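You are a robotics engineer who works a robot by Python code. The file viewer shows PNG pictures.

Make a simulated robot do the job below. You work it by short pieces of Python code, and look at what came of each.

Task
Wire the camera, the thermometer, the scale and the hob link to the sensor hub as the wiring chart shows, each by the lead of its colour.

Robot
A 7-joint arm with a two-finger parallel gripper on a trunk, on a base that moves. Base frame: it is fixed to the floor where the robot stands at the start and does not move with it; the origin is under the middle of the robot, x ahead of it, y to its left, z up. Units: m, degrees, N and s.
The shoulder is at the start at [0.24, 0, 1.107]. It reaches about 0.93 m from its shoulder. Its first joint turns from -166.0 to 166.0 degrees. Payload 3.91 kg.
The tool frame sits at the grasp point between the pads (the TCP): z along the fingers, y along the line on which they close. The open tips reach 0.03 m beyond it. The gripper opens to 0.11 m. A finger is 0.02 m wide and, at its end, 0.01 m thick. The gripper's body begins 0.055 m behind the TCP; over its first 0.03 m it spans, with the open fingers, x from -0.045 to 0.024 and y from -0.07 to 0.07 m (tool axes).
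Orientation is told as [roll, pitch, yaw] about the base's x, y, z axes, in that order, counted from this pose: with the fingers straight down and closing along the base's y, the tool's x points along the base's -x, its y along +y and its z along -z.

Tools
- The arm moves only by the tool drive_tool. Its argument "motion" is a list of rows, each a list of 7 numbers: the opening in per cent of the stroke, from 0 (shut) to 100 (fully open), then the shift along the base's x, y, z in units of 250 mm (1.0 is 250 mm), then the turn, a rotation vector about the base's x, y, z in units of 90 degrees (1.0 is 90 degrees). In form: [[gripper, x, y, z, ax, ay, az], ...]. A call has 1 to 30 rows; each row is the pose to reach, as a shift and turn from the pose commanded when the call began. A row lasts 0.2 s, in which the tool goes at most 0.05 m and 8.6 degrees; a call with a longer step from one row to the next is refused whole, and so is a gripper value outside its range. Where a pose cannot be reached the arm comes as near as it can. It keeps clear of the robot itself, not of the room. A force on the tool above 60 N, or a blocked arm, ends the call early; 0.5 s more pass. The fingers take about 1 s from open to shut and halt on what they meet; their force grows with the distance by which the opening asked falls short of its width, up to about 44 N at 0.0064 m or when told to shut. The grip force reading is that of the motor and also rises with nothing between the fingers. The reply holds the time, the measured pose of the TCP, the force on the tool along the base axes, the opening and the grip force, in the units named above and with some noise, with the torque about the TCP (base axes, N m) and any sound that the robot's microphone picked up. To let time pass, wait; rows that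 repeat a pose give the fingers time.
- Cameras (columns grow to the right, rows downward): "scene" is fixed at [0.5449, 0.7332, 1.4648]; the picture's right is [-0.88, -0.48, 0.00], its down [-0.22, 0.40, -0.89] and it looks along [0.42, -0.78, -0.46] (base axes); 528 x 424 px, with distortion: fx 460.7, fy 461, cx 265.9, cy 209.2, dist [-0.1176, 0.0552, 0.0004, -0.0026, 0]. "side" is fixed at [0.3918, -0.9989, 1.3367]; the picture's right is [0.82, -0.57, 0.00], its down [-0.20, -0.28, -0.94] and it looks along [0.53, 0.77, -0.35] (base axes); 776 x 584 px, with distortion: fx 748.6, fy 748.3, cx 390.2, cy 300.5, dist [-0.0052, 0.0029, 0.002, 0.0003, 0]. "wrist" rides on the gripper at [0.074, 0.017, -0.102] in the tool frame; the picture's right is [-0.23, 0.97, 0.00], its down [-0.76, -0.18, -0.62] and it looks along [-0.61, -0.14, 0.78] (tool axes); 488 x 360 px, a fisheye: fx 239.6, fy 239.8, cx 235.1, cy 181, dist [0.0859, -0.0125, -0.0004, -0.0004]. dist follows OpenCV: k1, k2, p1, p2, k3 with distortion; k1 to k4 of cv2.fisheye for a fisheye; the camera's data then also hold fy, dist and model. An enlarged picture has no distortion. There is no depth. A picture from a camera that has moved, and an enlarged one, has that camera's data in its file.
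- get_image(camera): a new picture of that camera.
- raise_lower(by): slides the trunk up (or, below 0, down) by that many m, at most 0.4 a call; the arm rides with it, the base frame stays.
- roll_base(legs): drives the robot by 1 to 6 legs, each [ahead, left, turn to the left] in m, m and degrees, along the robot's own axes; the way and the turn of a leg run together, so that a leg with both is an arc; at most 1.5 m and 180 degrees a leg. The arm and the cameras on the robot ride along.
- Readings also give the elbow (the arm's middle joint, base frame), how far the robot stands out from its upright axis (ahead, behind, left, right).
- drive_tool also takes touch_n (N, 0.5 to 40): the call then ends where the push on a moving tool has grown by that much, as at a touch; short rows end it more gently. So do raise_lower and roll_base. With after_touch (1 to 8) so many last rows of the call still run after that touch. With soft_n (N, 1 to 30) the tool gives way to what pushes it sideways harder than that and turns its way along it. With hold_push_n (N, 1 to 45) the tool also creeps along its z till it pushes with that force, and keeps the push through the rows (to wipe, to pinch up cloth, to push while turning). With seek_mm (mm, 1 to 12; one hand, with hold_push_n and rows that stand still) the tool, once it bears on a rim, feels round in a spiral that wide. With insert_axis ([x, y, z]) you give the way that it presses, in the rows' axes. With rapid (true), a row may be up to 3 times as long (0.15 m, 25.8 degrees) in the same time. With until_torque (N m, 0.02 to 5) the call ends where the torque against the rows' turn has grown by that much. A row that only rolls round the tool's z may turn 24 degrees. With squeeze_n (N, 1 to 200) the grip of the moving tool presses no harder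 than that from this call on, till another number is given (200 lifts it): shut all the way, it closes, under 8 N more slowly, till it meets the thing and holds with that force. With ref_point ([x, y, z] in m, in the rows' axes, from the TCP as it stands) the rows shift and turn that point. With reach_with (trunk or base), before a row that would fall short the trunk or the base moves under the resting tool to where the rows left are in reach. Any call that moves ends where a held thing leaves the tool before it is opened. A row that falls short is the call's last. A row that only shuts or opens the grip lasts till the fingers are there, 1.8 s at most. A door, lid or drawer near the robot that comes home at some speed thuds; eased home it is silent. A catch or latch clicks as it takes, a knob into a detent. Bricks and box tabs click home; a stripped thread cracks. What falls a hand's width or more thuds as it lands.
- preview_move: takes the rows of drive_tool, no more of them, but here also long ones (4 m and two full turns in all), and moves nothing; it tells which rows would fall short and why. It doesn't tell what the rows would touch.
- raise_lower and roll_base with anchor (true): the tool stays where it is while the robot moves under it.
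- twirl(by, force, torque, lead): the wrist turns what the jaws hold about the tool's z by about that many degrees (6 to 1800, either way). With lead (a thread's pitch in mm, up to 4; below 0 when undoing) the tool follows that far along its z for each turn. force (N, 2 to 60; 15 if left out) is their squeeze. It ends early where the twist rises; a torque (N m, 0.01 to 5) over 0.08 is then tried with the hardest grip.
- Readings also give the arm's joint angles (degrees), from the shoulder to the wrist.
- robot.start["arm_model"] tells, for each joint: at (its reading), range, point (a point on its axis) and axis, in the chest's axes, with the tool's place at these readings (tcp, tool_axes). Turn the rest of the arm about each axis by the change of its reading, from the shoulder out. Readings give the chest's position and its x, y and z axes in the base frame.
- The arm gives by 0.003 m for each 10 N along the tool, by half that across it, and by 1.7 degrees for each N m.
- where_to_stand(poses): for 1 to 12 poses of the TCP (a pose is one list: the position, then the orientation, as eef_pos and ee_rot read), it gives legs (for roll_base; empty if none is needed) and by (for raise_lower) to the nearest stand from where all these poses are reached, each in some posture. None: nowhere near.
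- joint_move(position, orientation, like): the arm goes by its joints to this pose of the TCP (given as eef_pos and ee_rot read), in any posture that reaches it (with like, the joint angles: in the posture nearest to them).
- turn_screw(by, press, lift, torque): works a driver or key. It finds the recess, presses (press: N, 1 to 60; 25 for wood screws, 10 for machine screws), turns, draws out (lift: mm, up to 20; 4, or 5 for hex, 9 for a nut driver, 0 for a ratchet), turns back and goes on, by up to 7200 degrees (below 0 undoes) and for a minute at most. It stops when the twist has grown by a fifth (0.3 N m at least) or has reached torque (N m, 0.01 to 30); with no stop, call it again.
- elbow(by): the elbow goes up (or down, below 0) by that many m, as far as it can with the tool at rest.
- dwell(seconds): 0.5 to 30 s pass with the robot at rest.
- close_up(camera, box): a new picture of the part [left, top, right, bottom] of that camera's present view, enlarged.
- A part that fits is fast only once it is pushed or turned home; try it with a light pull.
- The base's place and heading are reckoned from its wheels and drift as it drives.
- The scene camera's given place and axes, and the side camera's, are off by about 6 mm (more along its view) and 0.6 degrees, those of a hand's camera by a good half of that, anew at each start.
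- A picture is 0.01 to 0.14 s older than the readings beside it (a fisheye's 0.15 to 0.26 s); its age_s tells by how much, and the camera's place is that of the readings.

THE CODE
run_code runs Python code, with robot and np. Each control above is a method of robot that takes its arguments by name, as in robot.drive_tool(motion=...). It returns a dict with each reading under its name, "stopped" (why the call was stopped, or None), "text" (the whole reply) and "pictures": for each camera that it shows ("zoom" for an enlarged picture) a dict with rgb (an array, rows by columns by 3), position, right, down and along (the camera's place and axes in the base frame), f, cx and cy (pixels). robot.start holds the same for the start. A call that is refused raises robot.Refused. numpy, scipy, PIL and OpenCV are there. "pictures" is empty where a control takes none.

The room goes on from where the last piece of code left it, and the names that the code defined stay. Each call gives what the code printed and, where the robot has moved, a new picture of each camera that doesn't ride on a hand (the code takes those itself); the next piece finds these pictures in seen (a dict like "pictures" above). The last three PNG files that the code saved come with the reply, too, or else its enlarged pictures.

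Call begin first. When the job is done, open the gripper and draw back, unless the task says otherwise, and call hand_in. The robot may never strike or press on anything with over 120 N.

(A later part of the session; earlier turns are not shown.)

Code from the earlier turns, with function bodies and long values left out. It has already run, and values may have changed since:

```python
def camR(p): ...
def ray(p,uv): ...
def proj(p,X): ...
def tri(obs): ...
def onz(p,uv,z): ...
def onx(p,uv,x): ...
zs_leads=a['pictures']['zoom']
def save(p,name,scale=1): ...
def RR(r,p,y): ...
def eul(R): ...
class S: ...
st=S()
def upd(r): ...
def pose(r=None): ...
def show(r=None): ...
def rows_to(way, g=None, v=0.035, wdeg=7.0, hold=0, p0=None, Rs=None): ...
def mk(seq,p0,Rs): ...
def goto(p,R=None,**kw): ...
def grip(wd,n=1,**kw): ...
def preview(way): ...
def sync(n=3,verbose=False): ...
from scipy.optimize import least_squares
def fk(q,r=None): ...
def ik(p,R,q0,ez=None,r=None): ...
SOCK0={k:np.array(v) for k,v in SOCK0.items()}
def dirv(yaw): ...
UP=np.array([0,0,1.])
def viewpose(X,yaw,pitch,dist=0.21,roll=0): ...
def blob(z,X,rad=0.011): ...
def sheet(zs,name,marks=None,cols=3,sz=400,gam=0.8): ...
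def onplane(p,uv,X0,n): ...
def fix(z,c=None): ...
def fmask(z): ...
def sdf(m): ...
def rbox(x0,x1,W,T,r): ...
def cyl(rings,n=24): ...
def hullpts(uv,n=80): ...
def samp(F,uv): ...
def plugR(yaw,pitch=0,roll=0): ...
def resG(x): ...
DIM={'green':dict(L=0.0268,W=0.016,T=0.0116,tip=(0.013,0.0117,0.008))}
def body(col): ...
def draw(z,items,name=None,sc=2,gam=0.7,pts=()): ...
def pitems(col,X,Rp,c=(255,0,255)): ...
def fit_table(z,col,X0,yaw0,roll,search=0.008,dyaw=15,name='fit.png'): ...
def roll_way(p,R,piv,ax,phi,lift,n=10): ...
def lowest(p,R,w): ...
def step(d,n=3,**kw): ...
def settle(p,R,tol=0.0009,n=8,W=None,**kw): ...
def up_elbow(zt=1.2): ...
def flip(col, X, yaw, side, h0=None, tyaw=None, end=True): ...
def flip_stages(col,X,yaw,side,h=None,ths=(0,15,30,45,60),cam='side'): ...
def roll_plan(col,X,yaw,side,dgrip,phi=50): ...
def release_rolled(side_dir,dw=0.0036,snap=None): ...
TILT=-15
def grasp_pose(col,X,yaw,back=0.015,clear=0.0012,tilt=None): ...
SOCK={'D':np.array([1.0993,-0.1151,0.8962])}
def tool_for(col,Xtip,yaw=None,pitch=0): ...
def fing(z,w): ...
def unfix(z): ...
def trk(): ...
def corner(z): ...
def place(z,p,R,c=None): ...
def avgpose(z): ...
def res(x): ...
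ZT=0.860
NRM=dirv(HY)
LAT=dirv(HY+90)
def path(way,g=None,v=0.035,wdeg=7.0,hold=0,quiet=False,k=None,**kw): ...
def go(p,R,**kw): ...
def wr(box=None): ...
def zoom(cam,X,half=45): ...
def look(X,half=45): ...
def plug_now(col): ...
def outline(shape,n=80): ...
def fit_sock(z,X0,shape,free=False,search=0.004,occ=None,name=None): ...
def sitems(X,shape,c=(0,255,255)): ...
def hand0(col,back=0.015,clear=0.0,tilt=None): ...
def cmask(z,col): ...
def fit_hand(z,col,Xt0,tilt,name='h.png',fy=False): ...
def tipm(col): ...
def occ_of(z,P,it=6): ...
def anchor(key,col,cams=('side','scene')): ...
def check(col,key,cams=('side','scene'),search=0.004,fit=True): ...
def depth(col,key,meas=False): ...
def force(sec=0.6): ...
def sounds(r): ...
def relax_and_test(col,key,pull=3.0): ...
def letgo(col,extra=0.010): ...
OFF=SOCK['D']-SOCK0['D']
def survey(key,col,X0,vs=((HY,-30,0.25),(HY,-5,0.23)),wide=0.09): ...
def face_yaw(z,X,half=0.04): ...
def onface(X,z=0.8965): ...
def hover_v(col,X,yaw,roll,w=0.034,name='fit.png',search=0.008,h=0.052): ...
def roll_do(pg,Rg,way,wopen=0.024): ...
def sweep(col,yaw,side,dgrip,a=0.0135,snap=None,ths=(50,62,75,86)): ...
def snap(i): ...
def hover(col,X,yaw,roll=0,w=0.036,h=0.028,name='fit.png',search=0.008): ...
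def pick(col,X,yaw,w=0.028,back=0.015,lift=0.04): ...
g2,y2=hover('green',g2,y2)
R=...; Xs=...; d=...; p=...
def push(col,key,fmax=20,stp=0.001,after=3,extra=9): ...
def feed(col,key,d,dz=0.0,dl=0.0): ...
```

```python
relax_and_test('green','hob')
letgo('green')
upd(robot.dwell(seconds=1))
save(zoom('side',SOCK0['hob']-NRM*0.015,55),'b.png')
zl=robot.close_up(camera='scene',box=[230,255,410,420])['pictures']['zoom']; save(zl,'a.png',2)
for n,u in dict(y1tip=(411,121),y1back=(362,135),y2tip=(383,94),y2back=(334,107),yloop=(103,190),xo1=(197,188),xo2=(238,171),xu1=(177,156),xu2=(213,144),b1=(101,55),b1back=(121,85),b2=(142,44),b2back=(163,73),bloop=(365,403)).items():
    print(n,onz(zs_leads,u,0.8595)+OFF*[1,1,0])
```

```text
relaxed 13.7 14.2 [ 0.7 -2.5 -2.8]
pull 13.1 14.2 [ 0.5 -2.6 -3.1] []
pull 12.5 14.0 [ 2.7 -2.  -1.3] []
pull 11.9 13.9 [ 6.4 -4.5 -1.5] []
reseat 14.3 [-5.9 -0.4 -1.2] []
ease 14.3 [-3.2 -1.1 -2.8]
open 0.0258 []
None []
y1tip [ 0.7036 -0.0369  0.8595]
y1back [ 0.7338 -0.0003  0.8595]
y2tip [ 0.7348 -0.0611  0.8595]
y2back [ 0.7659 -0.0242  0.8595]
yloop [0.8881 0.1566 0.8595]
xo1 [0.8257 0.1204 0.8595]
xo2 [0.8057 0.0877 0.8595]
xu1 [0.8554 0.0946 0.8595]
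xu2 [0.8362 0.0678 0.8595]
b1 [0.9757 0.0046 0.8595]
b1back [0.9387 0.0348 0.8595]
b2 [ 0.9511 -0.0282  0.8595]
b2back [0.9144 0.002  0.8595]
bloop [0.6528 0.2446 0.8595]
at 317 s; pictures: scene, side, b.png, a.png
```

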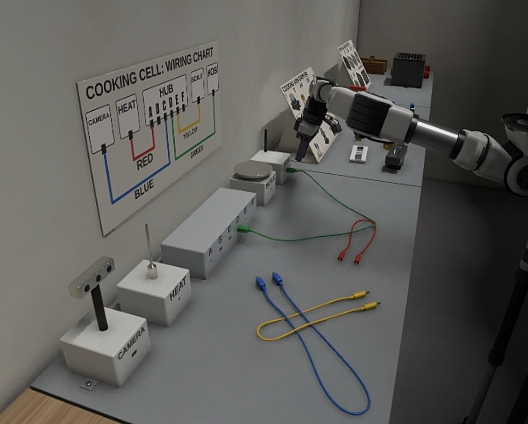

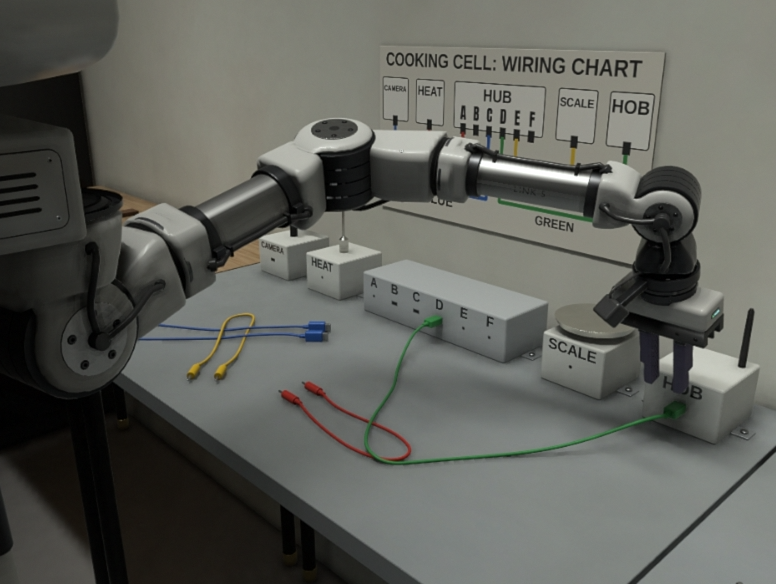

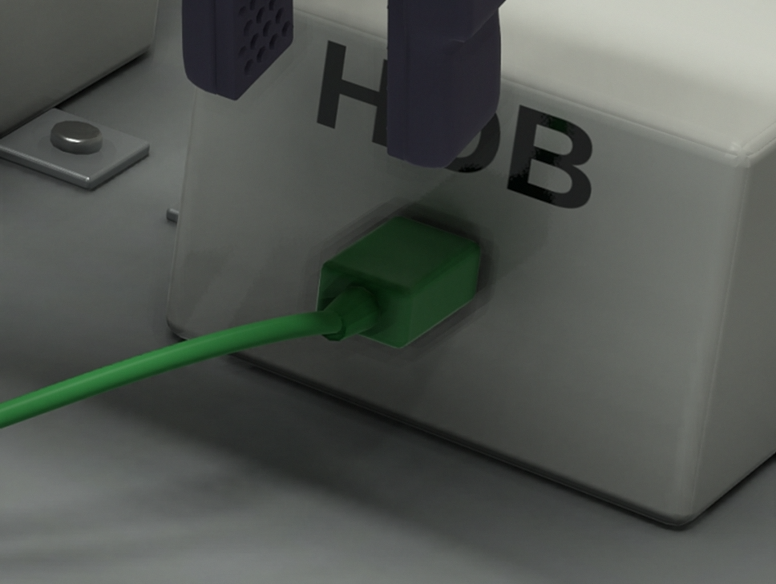

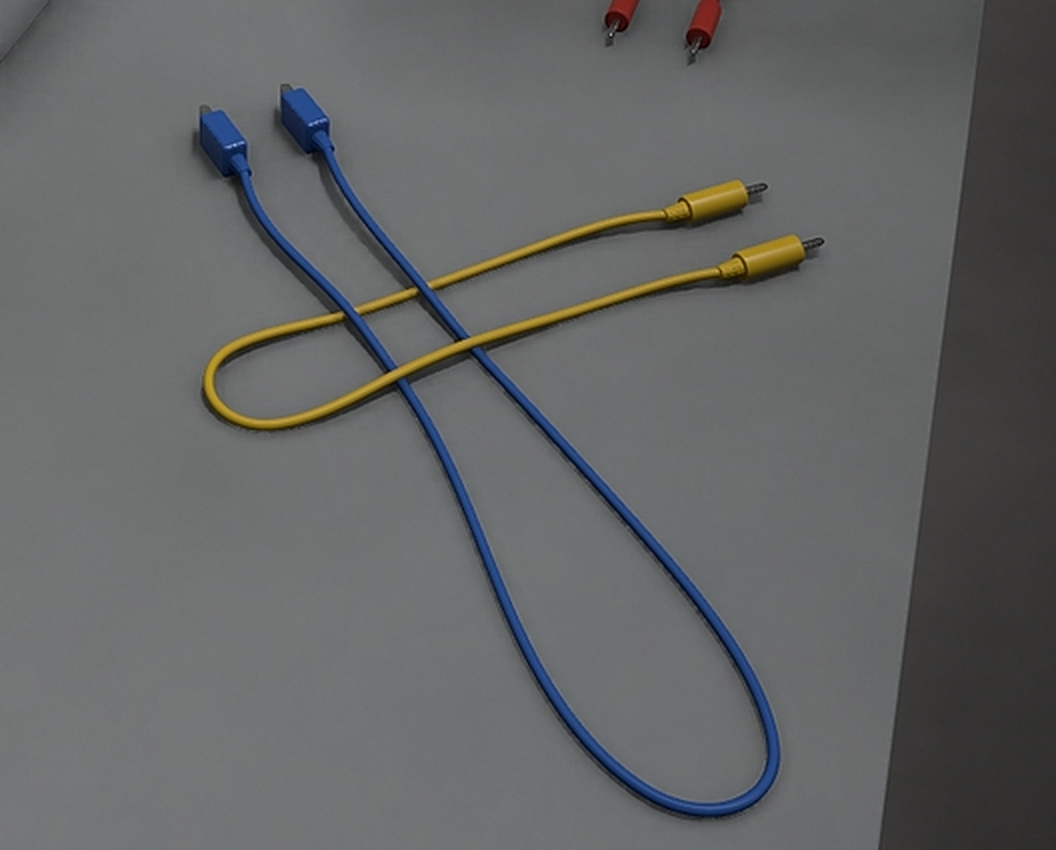

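```python
path([(st.cp-NRM*0.08+UP*0.06,st.cR),([0.86,-0.40,1.06],RR(0,-15,-40))],quiet=True,hold=1)
up_elbow(1.25)
def base(left,ahead=0.0):
    p0=pose()[0]; r=upd(robot.roll_base(legs=[[ahead,left,0]])); print(r['robot x, y, heading'],r['stopped'],sounds(r))
    upd(robot.dwell(seconds=0.8)); st.cp,st.cR=pose()
    # average the reading's noise over a few small moves
    for i,dz in enumerate((0.004,-0.004,0.004,-0.004)): path([(st.cp+UP*dz,st.cR)],hold=2,quiet=True,k=1/(i+2))
base(0.27)
DIM['yellow']=dict(L=0.026,D=0.013,tip=(0.012,0.0035)); DIM['red']=dict(DIM['yellow'])
Y1=np.array([0.7125,-0.028,0.8665]); yy1=-129.5
p,R=grasp_pose('yellow',Y1,yy1)
print(ik(p,R,st.last['joint angles'],1.2))
preview([(p+UP*0.12,R),(p,R),([0.80,0.10,1.10],RR(0,-25,-90)),([0.93,0.21,1.22],RR(0,-40,-20)),([0.95,0.21,1.46],RR(0,-55,9)),([1.0,-0.2,1.46],RR(0,-55,9))])
path([(p+UP*0.12,R)],quiet=True,g=0.036/0.11*100)
Y1,yy1=hover('yellow',Y1,yy1,search=0.012); show()
```

```text
elbow [0.6412, -0.0492, 1.2416] [-60.4, 110.7, 70.3, 131.6, -111.8, -76.6, -26.1] None
[0.2153, -0.1228, 9.5] None []
(array([ -77.8,  106.8,   98.7,  136.9, -111.3,  -70.5,   87.1]), 0.0, array([0.503, 0.26 , 1.199]))
every row is in reach
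yellow front [ 0.7133 -0.0259  0.8665] yaw -127.7 median px 3.26
t 331.7 pos [0.7315, -0.0046, 0.9189] rot [0.2, -15.2, -129.4] F [-0.2, 0.2, -0.2] M [-0.01, -0.02, 0.02] w 0.0354 gf 0.0 
   q [-79.4, 84.5, 85.5, 135.9, -104.4, -94.7, 80.9] elb [0.4923, 0.2715, 1.074] stop None
   >> mean force: [0.53, 0.07, -0.21]
at 332 s; pictures: scene, side, fit.png
```

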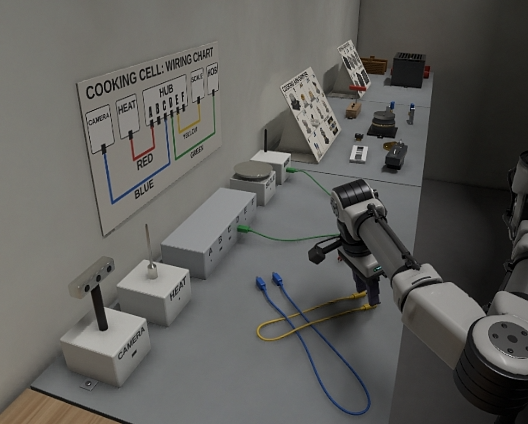

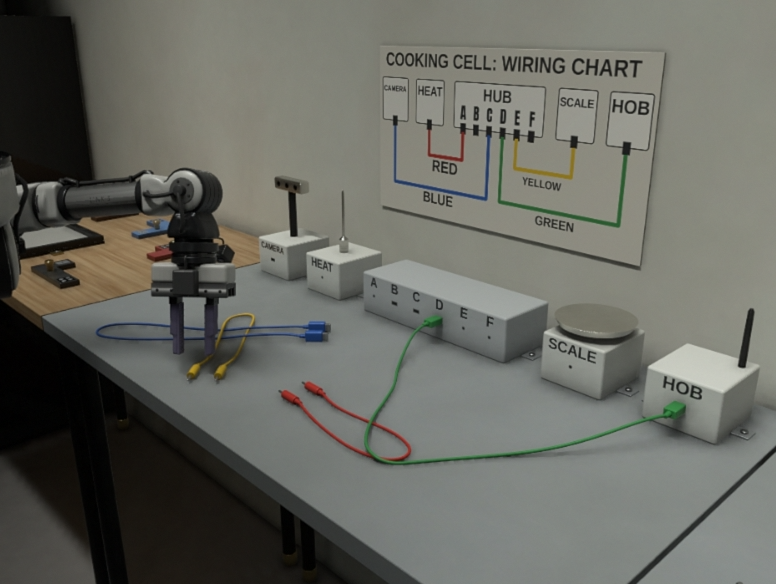

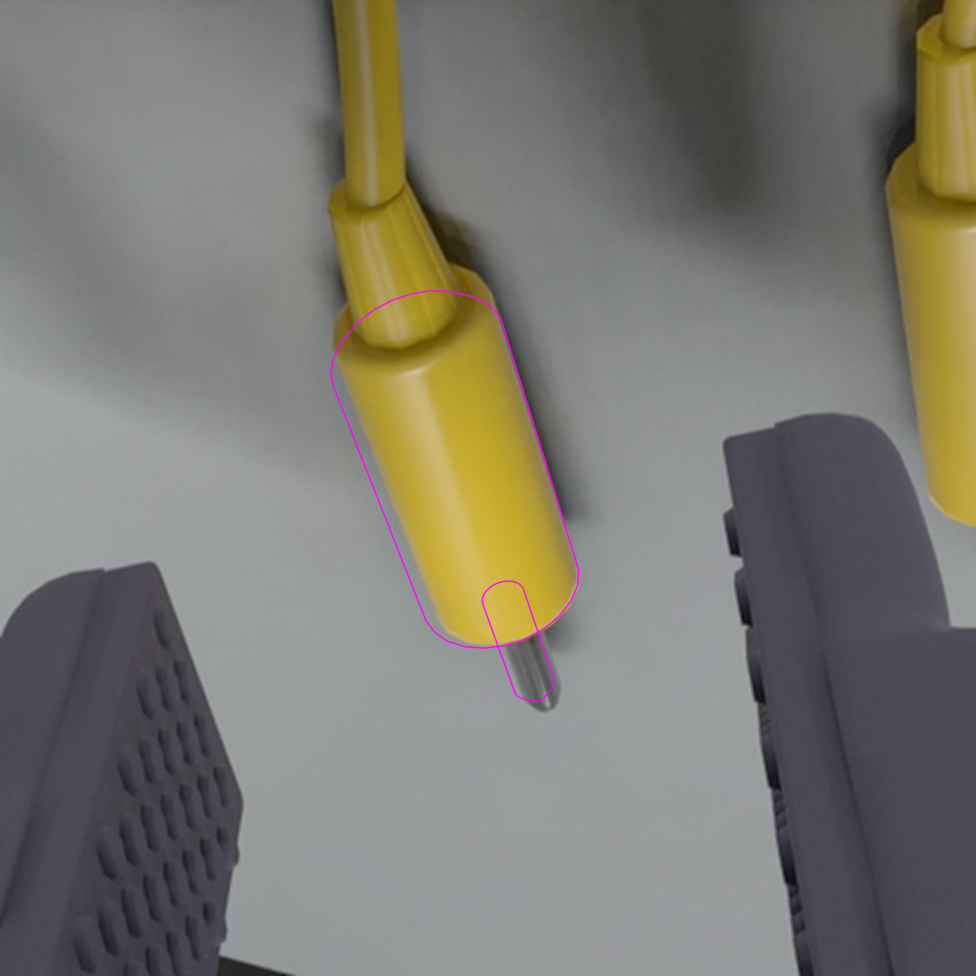

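```python
def fit_dims(z,col,X,yaw,roll=0):
    F=sdf(cmask(z,col)); d=DIM[col]; keys=[k for k in('L','D','W','T') if k in d]
    def f(x):
        for k,v in zip(keys,x[3:]): d[k]=v
        h=d['D']/2 if 'D' in d else (d['W']/2 if roll else d['T']/2)
        u,_=hullpts(proj(z,body(col)@plugR(x[2]*1000,0,roll).T+[x[0],x[1],ZT+h]),120); return samp(F,u)
    x=np.r_[X[:2],yaw/1000,[d[k] for k in keys]]
    for fs in(4,1,0.7): x=least_squares(f,x,x_scale=0.001,loss='cauchy',f_scale=fs).x
    f(x); print(d,x[:2],x[2]*1000)
z=look(Y1-dirv(yy1)*0.012,50)
DIM['yellow'].update(L=0.028,D=0.0123,tip=(0.014,0.0035))
fit_dims(z,'yellow',Y1,yy1)
Y1,yy1=fit_table(z,'yellow',Y1,yy1,0,search=0.002)
```

```text
{'L': np.float64(0.02989827427057512), 'D': np.float64(0.011995209271224373), 'tip': (0.014, 0.0035)} [ 0.713  -0.0268] -127.74476872405674
yellow front [ 0.713  -0.0269  0.866 ] yaw -127.8 median px 0.35
at 332 s; pictures: scene, side, fit.png
```

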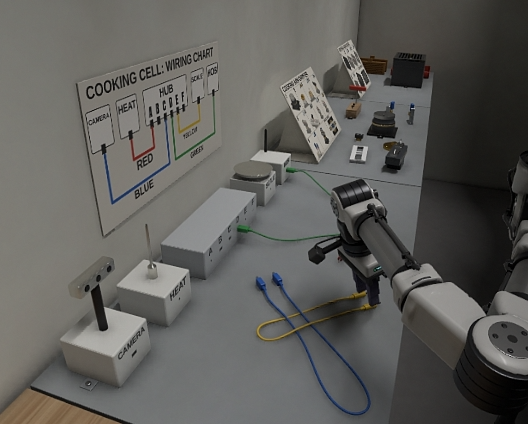

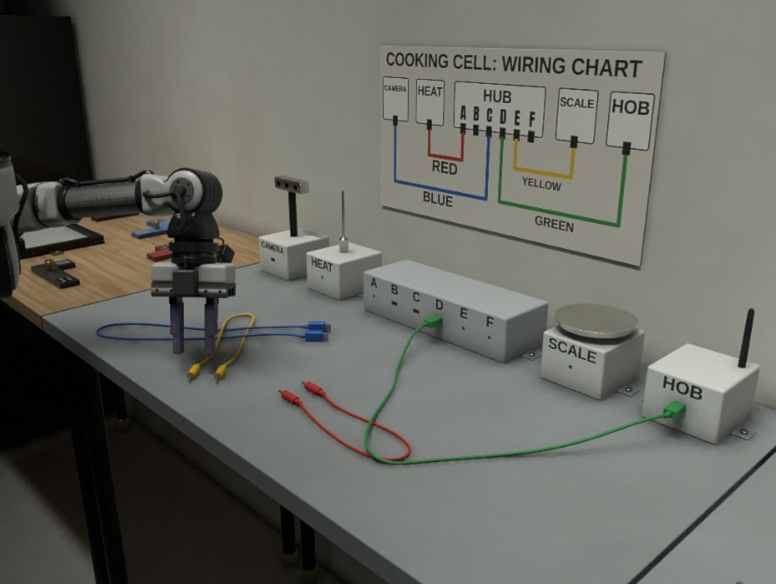

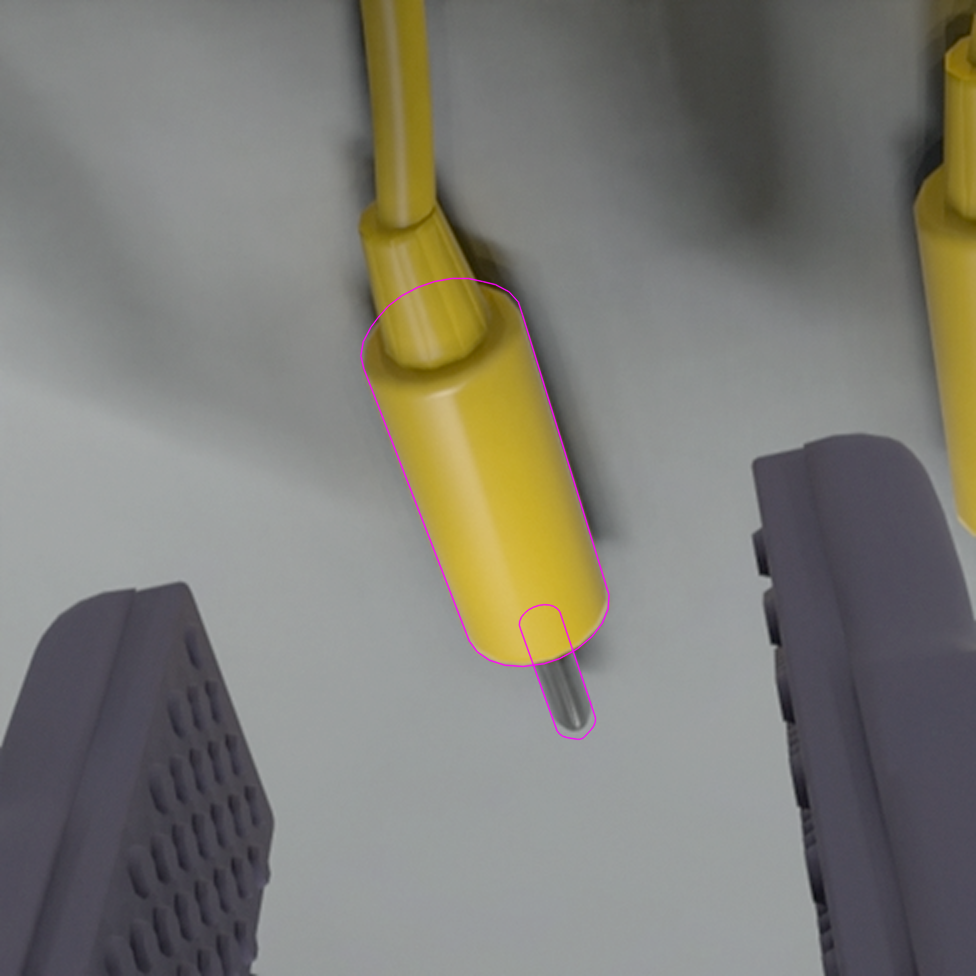

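```python
DIM['yellow']=dict(L=0.029,D=0.012,tip=(0.0128,0.0035)); DIM['red']=dict(DIM['yellow'])
TILT=-10
up_elbow(1.18)
if pick('yellow',Y1,yy1,w=0.024):
    path([([0.75,0.02,1.0],RR(0,-10,-125)),([0.81,0.10,1.10],RR(0,-20,-100))],v=0.015,wdeg=4,hold=2)
    print(pose()[0])
```

```text
elbow [0.4925, 0.2663, 1.1756] [-79.6, 101.0, 92.6, 135.9, -111.1, -78.8, 85.9] None
touch True z 0.8906 aim 0.8913
held 0.0106 43.8
None 0.0106
in hand [-0.0144  0.      0.0282] shift [-1.0811  0.    ]
t 343.8 pos [0.8107, 0.0996, 1.1033] rot [-0.3, -19.6, -100.1] F [-0.4, 0.2, -0.1] M [-0.03, -0.02, 0.0] w 0.0106 gf 44.0 
   q [-81.6, 107.5, 74.4, 106.7, -131.1, -95.5, 77.8] elb [0.4781, 0.2571, 1.222] stop None
   >> mean force: [0.2, 0.74, -0.05]
   >> joints allow a turn about the tool's z of: [100.0, -30.0]
[0.8107 0.0996 1.1033]
at 344 s; pictures: scene, side, h.png
```

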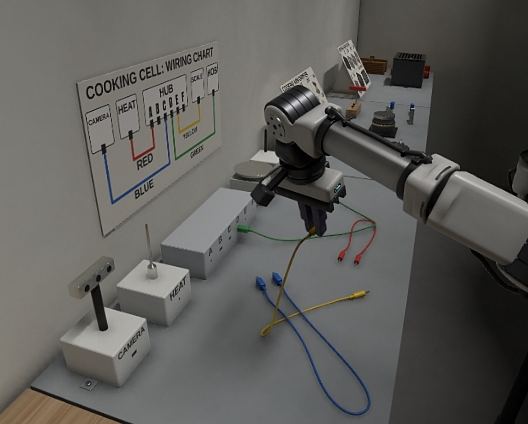

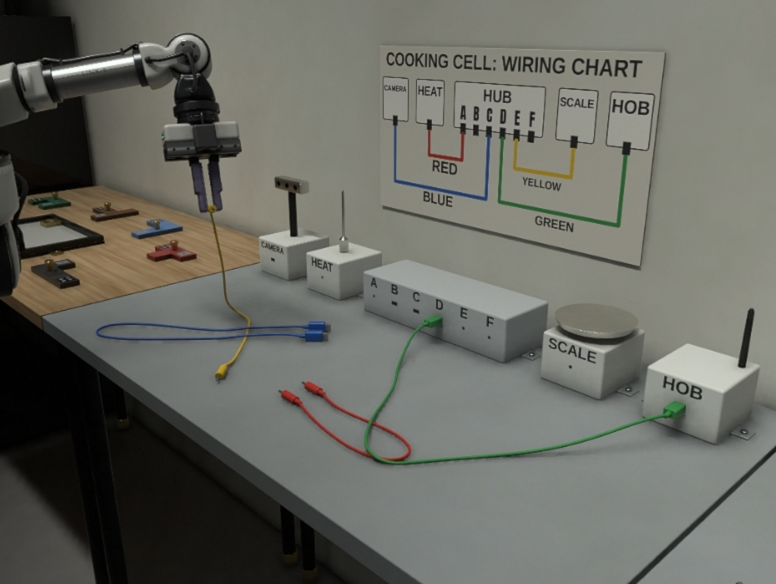

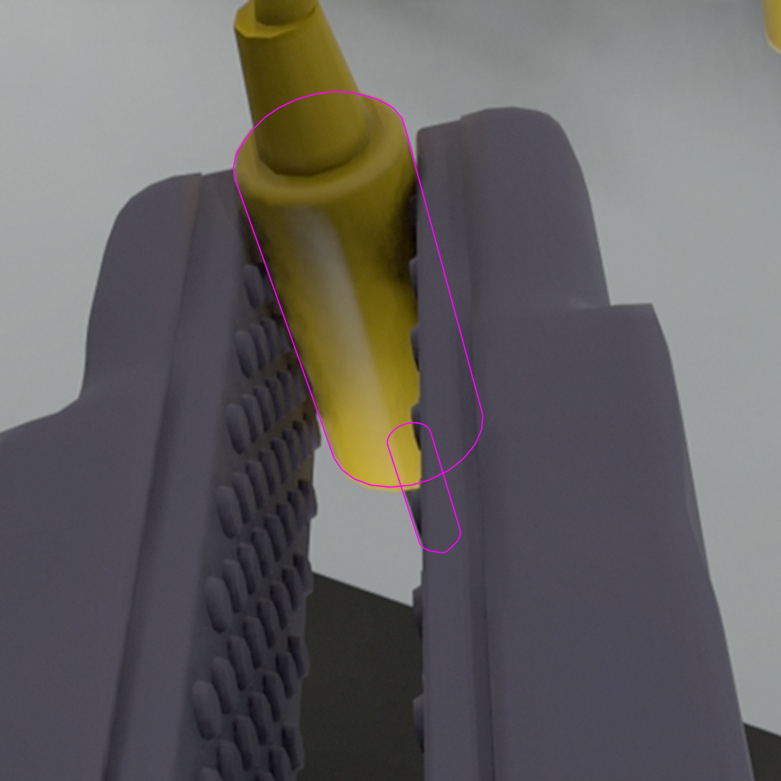

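```python
r=path([([0.90,0.21,1.16],RR(0,-30,-55)),([0.95,0.25,1.21],RR(0,-40,-15))],v=0.01,wdeg=3,hold=2)
save(robot.close_up(camera='scene',box=[200,220,400,400])['pictures']['zoom'],'a.png',1.8)
```

```text
t 350.7 pos [0.9501, 0.2511, 1.2099] rot [-0.2, -39.9, -15.0] F [0.0, 0.2, 0.8] M [0.0, -0.02, -0.01] w 0.0106 gf 44.6 
   q [-80.4, 109.2, 71.8, 83.8, -118.4, -70.5, 14.8] elb [0.4873, 0.2517, 1.2382] stop None
   >> joints allow a turn about the tool's z of: [160.0, -40.0]
at 351 s; pictures: scene, side, a.png
```

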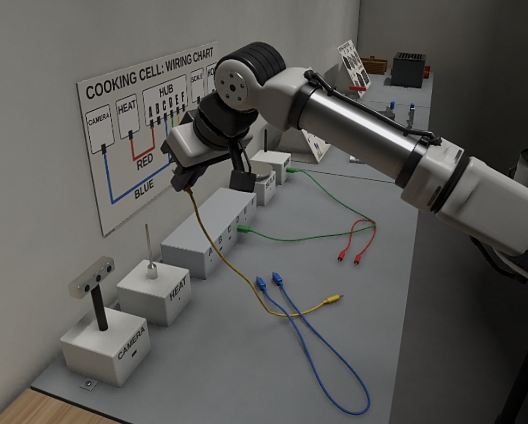

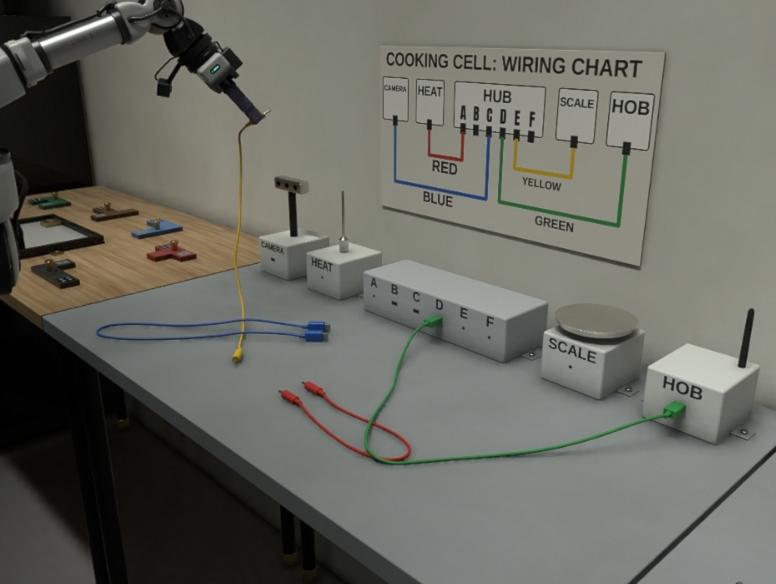

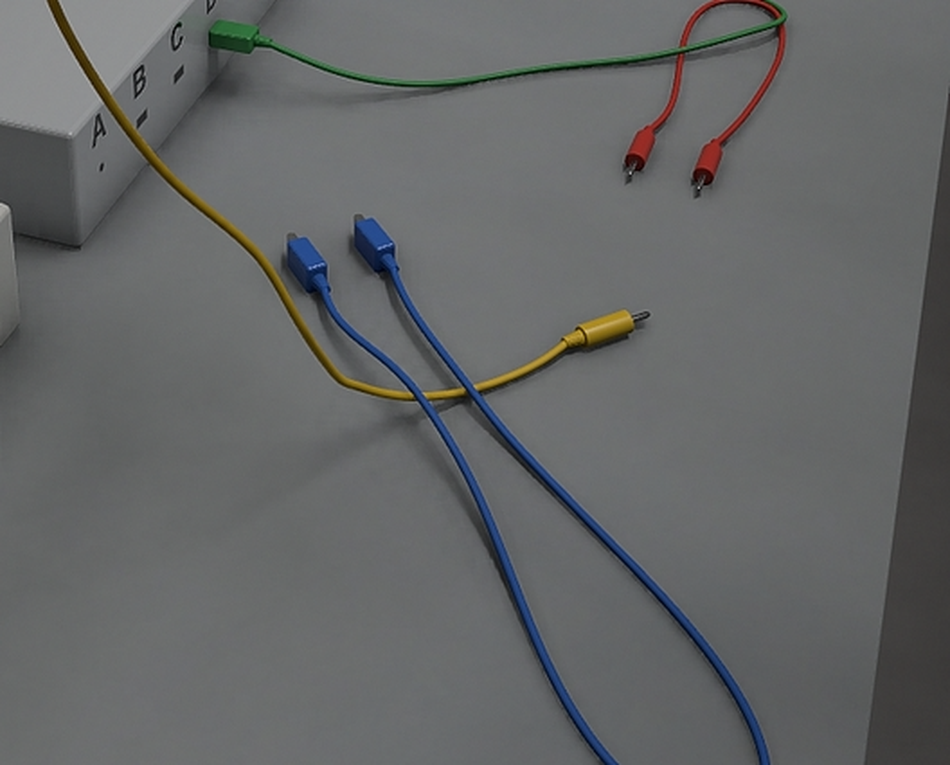

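```python
r=path([([0.95,0.25,1.27],RR(0,-48,0))],v=0.008,wdeg=3,hold=2,quiet=True)
save(robot.close_up(camera='scene',box=[200,220,400,400])['pictures']['zoom'],'a.png',1.5)
r=path([([0.95,0.25,1.32],RR(0,-55,5))],v=0.008,wdeg=3,hold=2)
save(robot.close_up(camera='scene',box=[200,220,400,400])['pictures']['zoom'],'b.png',1.5)
```

```text
t 354.9 pos [0.9515, 0.2485, 1.3196] rot [0.0, -54.9, 4.8] F [-0.3, -0.1, 0.3] M [-0.03, 0.0, 0.01] w 0.0106 gf 43.9 
   q [-82.1, 110.8, 59.8, 88.1, -101.1, -65.1, -12.4] elb [0.4753, 0.248, 1.2558] stop None
   >> mean force: [-0.08, 0.09, -0.33]
   >> joints allow a turn about the tool's z of: [180.0, -50.0]
at 355 s; pictures: scene, side, a.png, b.png
```

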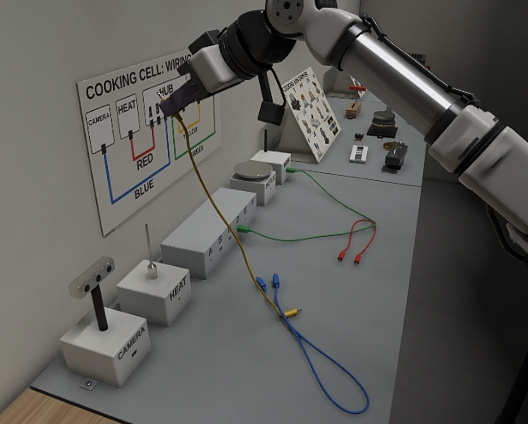

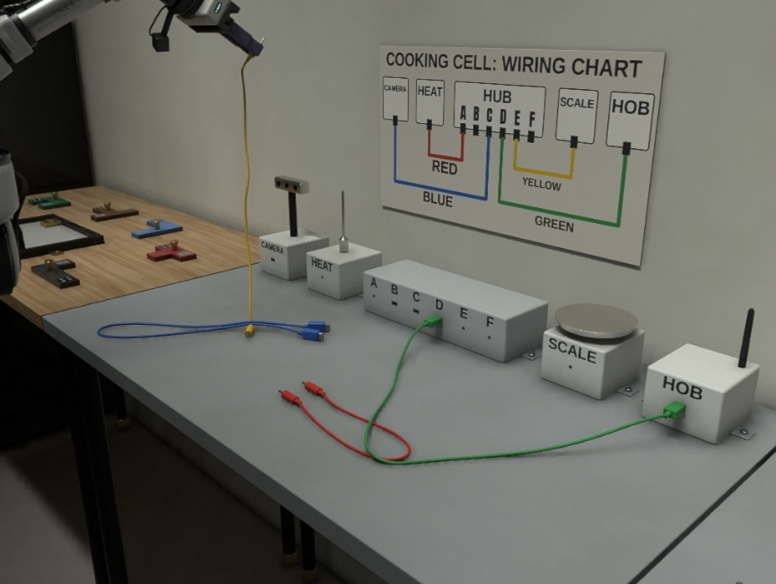

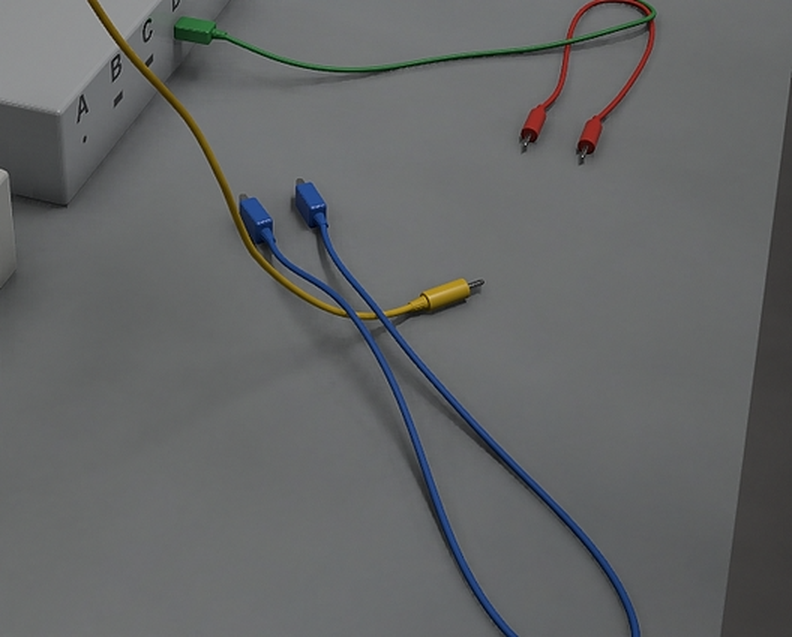

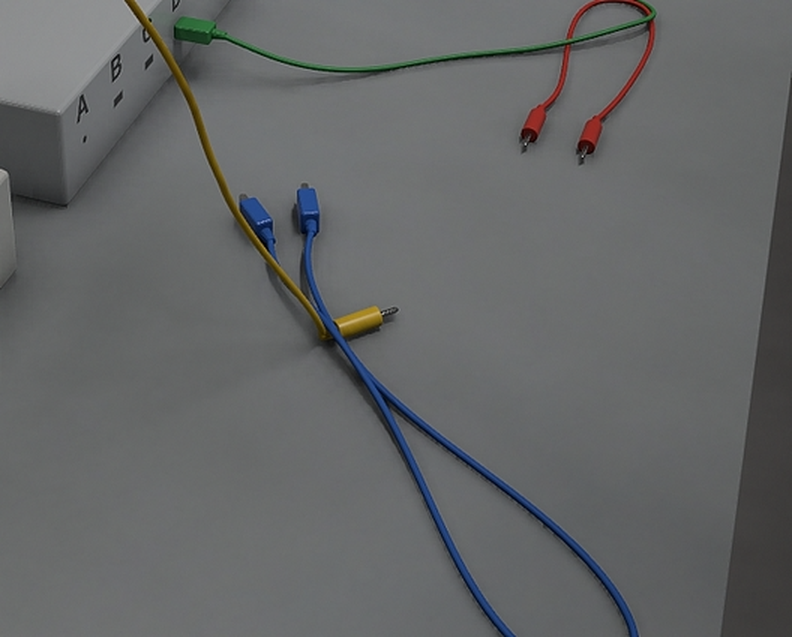

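```python
sh=[]
for zz in (1.345,1.37,1.395):
    r=path([([0.95,0.25,zz],RR(0,-55,5))],v=0.008,hold=3,quiet=True)
    sh.append(robot.close_up(camera='side',box=[190,250,350,370])['pictures']['zoom'])
sheet(sh,'s.png',sz=520)
save(robot.close_up(camera='scene',box=[200,220,400,400])['pictures']['zoom'],'b.png',1.5)
```

```text
at 362 s; pictures: scene, side, s.png, b.png
```

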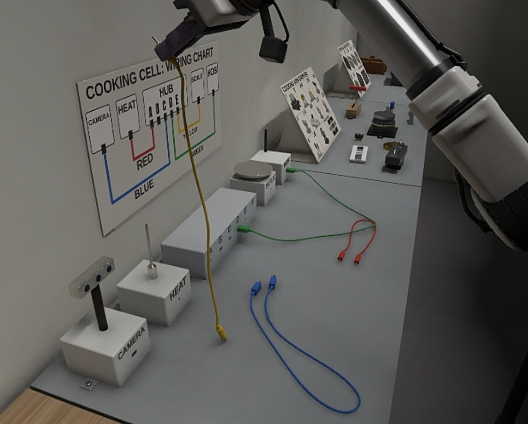

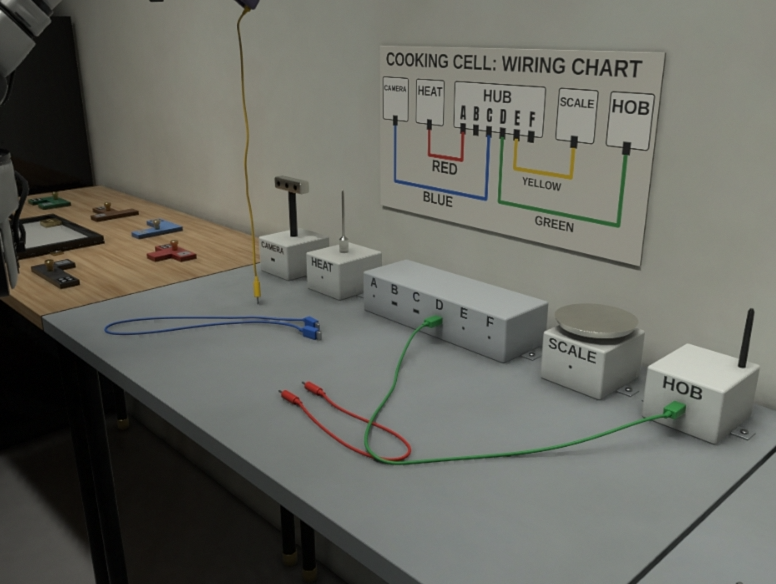

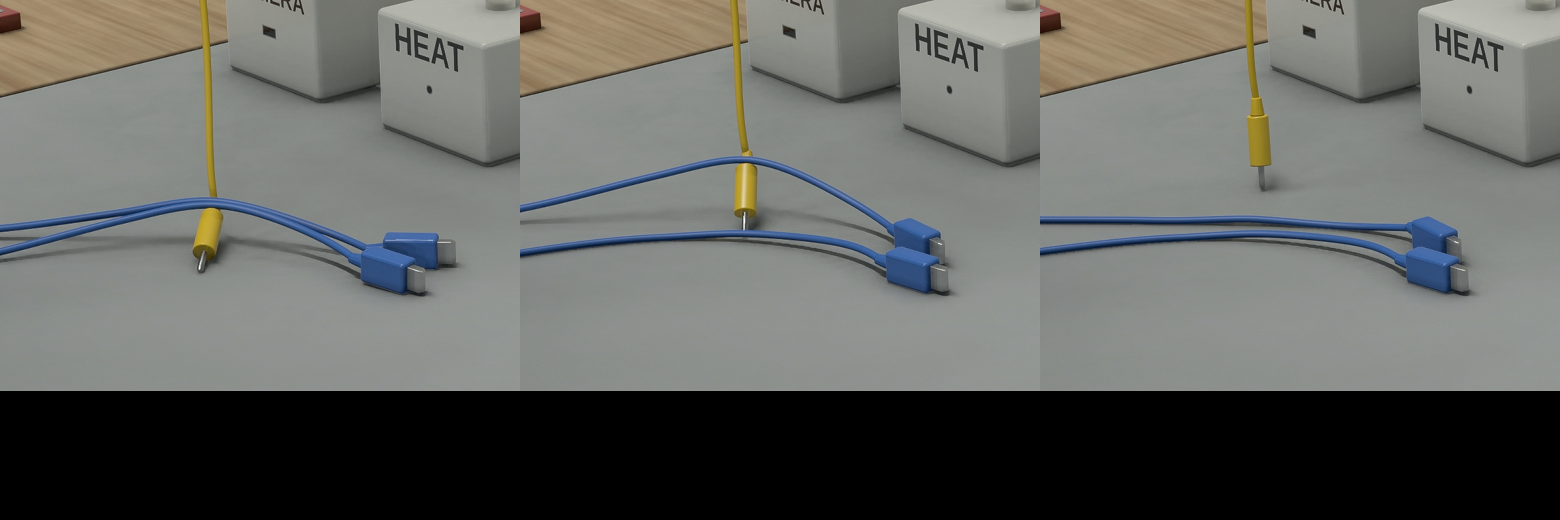

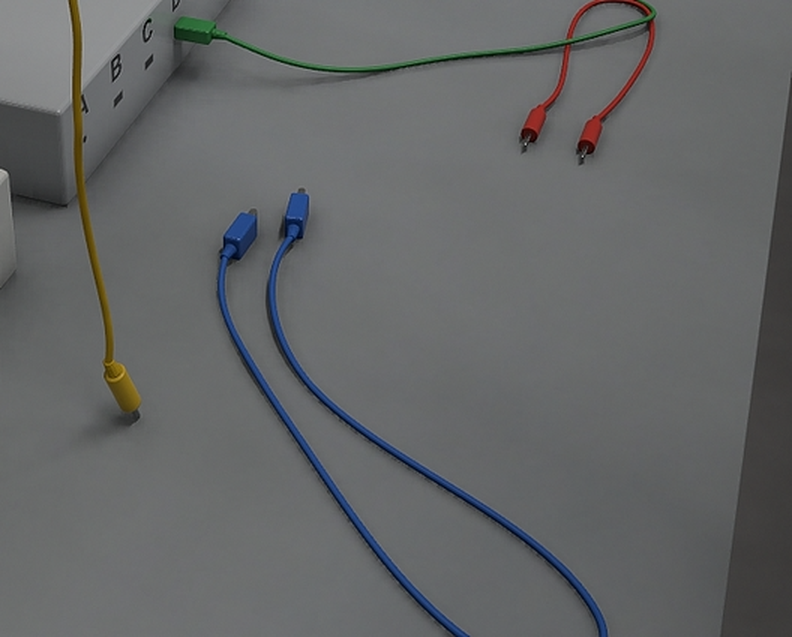

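```python
upd(robot.dwell(seconds=1))
way=[([0.95,0.24,1.465],RR(0,-68,9)),([0.99,0.0,1.465],RR(0,-68,5)),([1.04,-0.25,1.465],RR(0,-68,0)),([1.075,-0.365,1.44],RR(0,-68,0))]
preview(way)
r=path(way,v=0.012,wdeg=3,hold=2)
upd(robot.dwell(seconds=3))
a=robot.close_up(camera='side',box=[440,260,640,410])['pictures']['zoom']; save(a,'a.png')
b=robot.close_up(camera='scene',box=[230,130,390,260])['pictures']['zoom']; save(b,'b.png',1.5)
```

```text
every row is in reach
t 377.4 pos [1.0752, -0.3654, 1.4419] rot [0.0, -68.0, 0.3] F [-0.2, 0.7, -0.7] M [-0.02, 0.0, 0.0] w 0.0106 gf 44.2 
   q [11.2, 114.4, 54.7, 59.8, -35.1, -92.1, -45.6] elb [0.7701, -0.1251, 1.2766] stop None
   >> joints allow a turn about the tool's z of: [220.0, -170.0]
at 382 s; pictures: scene, side, a.png, b.png
```

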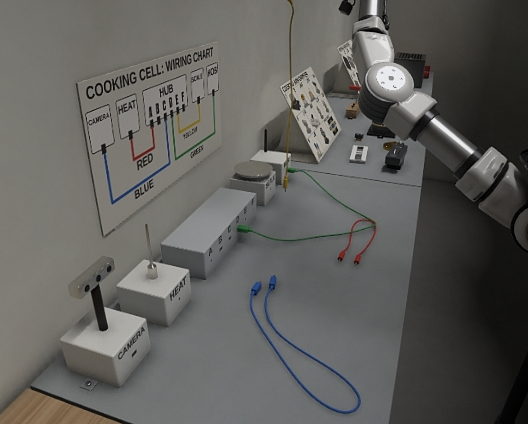

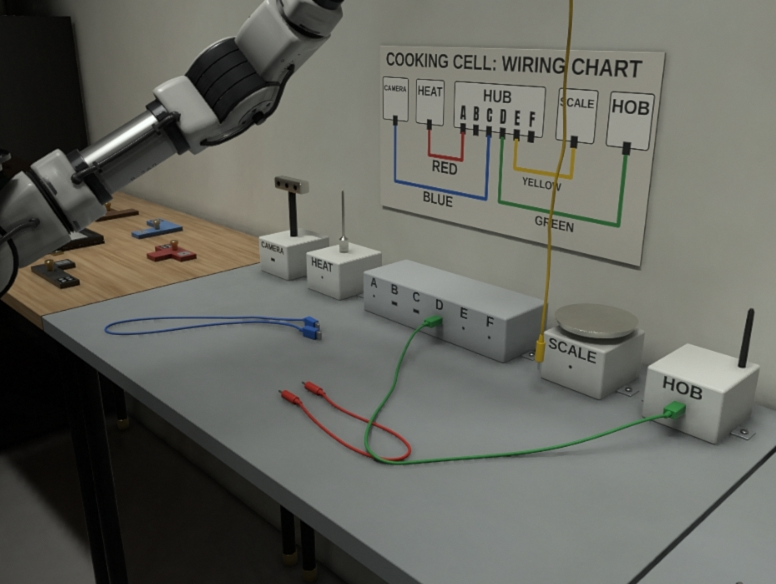

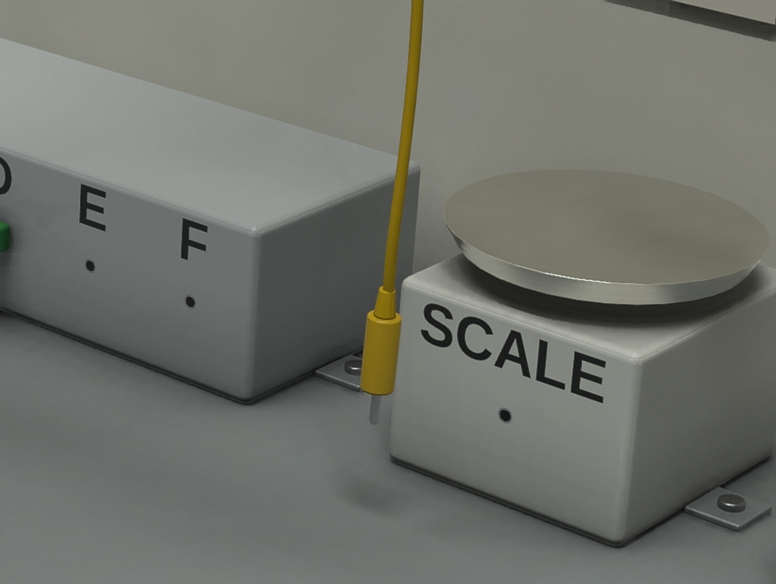

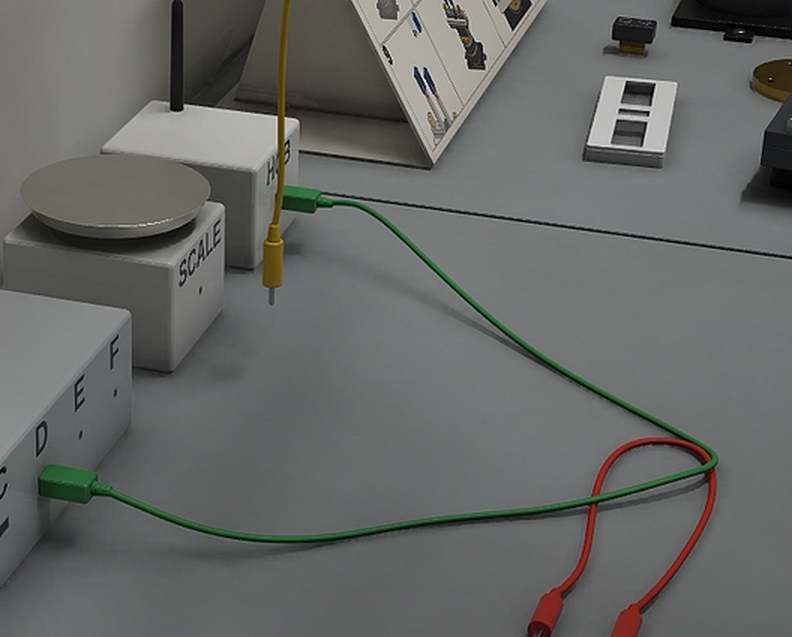

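```python
T2,e=tri([(a,(373,424)),(b,(271/1.5,305/1.5))]); T2=T2+OFF; print(T2,e,st.cp)
h=T2[2]-ZT; z0=st.cp[2]-h
pE,RE=tool_for('yellow',SOCK['E']-NRM*0.04)
way=[([1.065,-0.365,z0+0.004],RR(0,-68,0)),
     ([1.01,-0.372,z0-0.045],RR(0,-62,0)),
     ([0.95,-0.365,z0-0.12],RR(0,-55,10)),
     ([0.925,-0.30,z0-0.21],RR(0,-45,35)),
     ([0.96,-0.225,z0-0.31],RR(0,-30,30)),
     ([1.015,-0.19,z0-0.40],RR(0,-15,15)),(pE,RE)]
print(z0,pE); preview(way)
r=path(way[:3],v=0.008,wdeg=3,hold=2)
```

```text
[ 1.0824 -0.352   0.9045] [0.0015 0.0015] [ 1.075 -0.365  1.44 ]
1.395538355908771 [ 1.0356 -0.1801  0.9218]
every row is in reach
t 388.1 pos [0.9508, -0.3654, 1.2764] rot [0.0, -54.8, 9.9] F [0.4, 1.0, -0.3] M [0.0, -0.02, -0.01] w 0.0106 gf 43.7 
   q [0.8, 109.5, 63.8, 95.3, -53.2, -115.2, -79.3] elb [0.7847, -0.065, 1.2429] stop None
   >> joints allow a turn about the tool's z of: [260.0, -90.0]
at 388 s; pictures: scene, side
```

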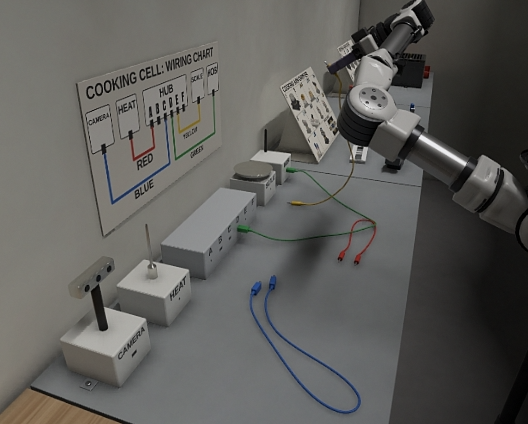

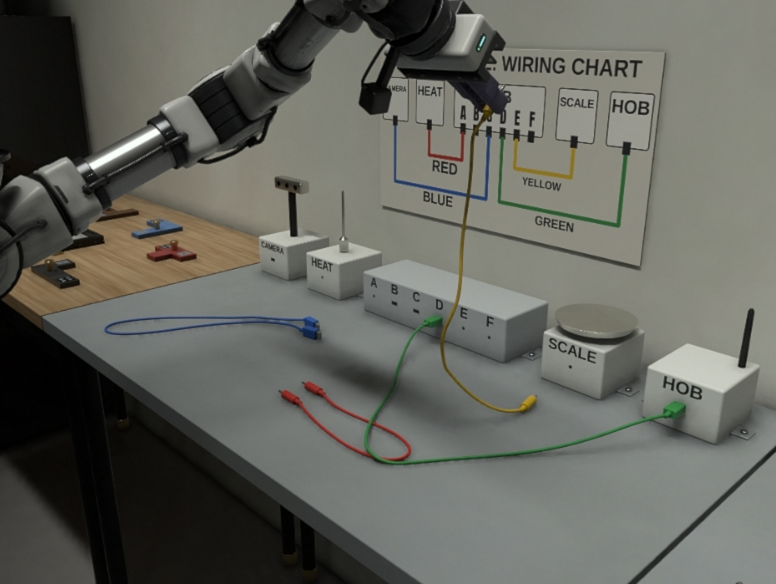

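```python
r=path(way[3:],v=0.012,wdeg=3,hold=2)
X,Rp,T=plug_now('yellow'); z=look(X-Rp[:,0]*0.006)
_=fit_hand(z,'yellow',hand0('yellow',0.015),TILT)
print(st.Xt)
save(zoom('scene',T-OFF,22),'a.png',1.5); save(zoom('side',T-OFF,35),'b.png')
```

```text
t 396.9 pos [1.0362, -0.1788, 0.9226] rot [-0.2, -10.0, 9.2] F [-0.8, 0.2, 0.2] M [0.02, 0.0, -0.01] w 0.0106 gf 43.9 
   q [-25.2, 89.5, 86.9, 90.2, -80.5, -88.7, -64.5] elb [0.7646, 0.0905, 1.1064] stop None
   >> mean force: [0.4, 0.22, -0.34]
   >> joints allow a turn about the tool's z of: [230.0, -120.0]
in hand [-0.0142  0.      0.0282] shift [-1.3328  0.    ]
[-0.0144  0.      0.0282]
at 397 s; pictures: scene, side, h.png, a.png, b.png
```

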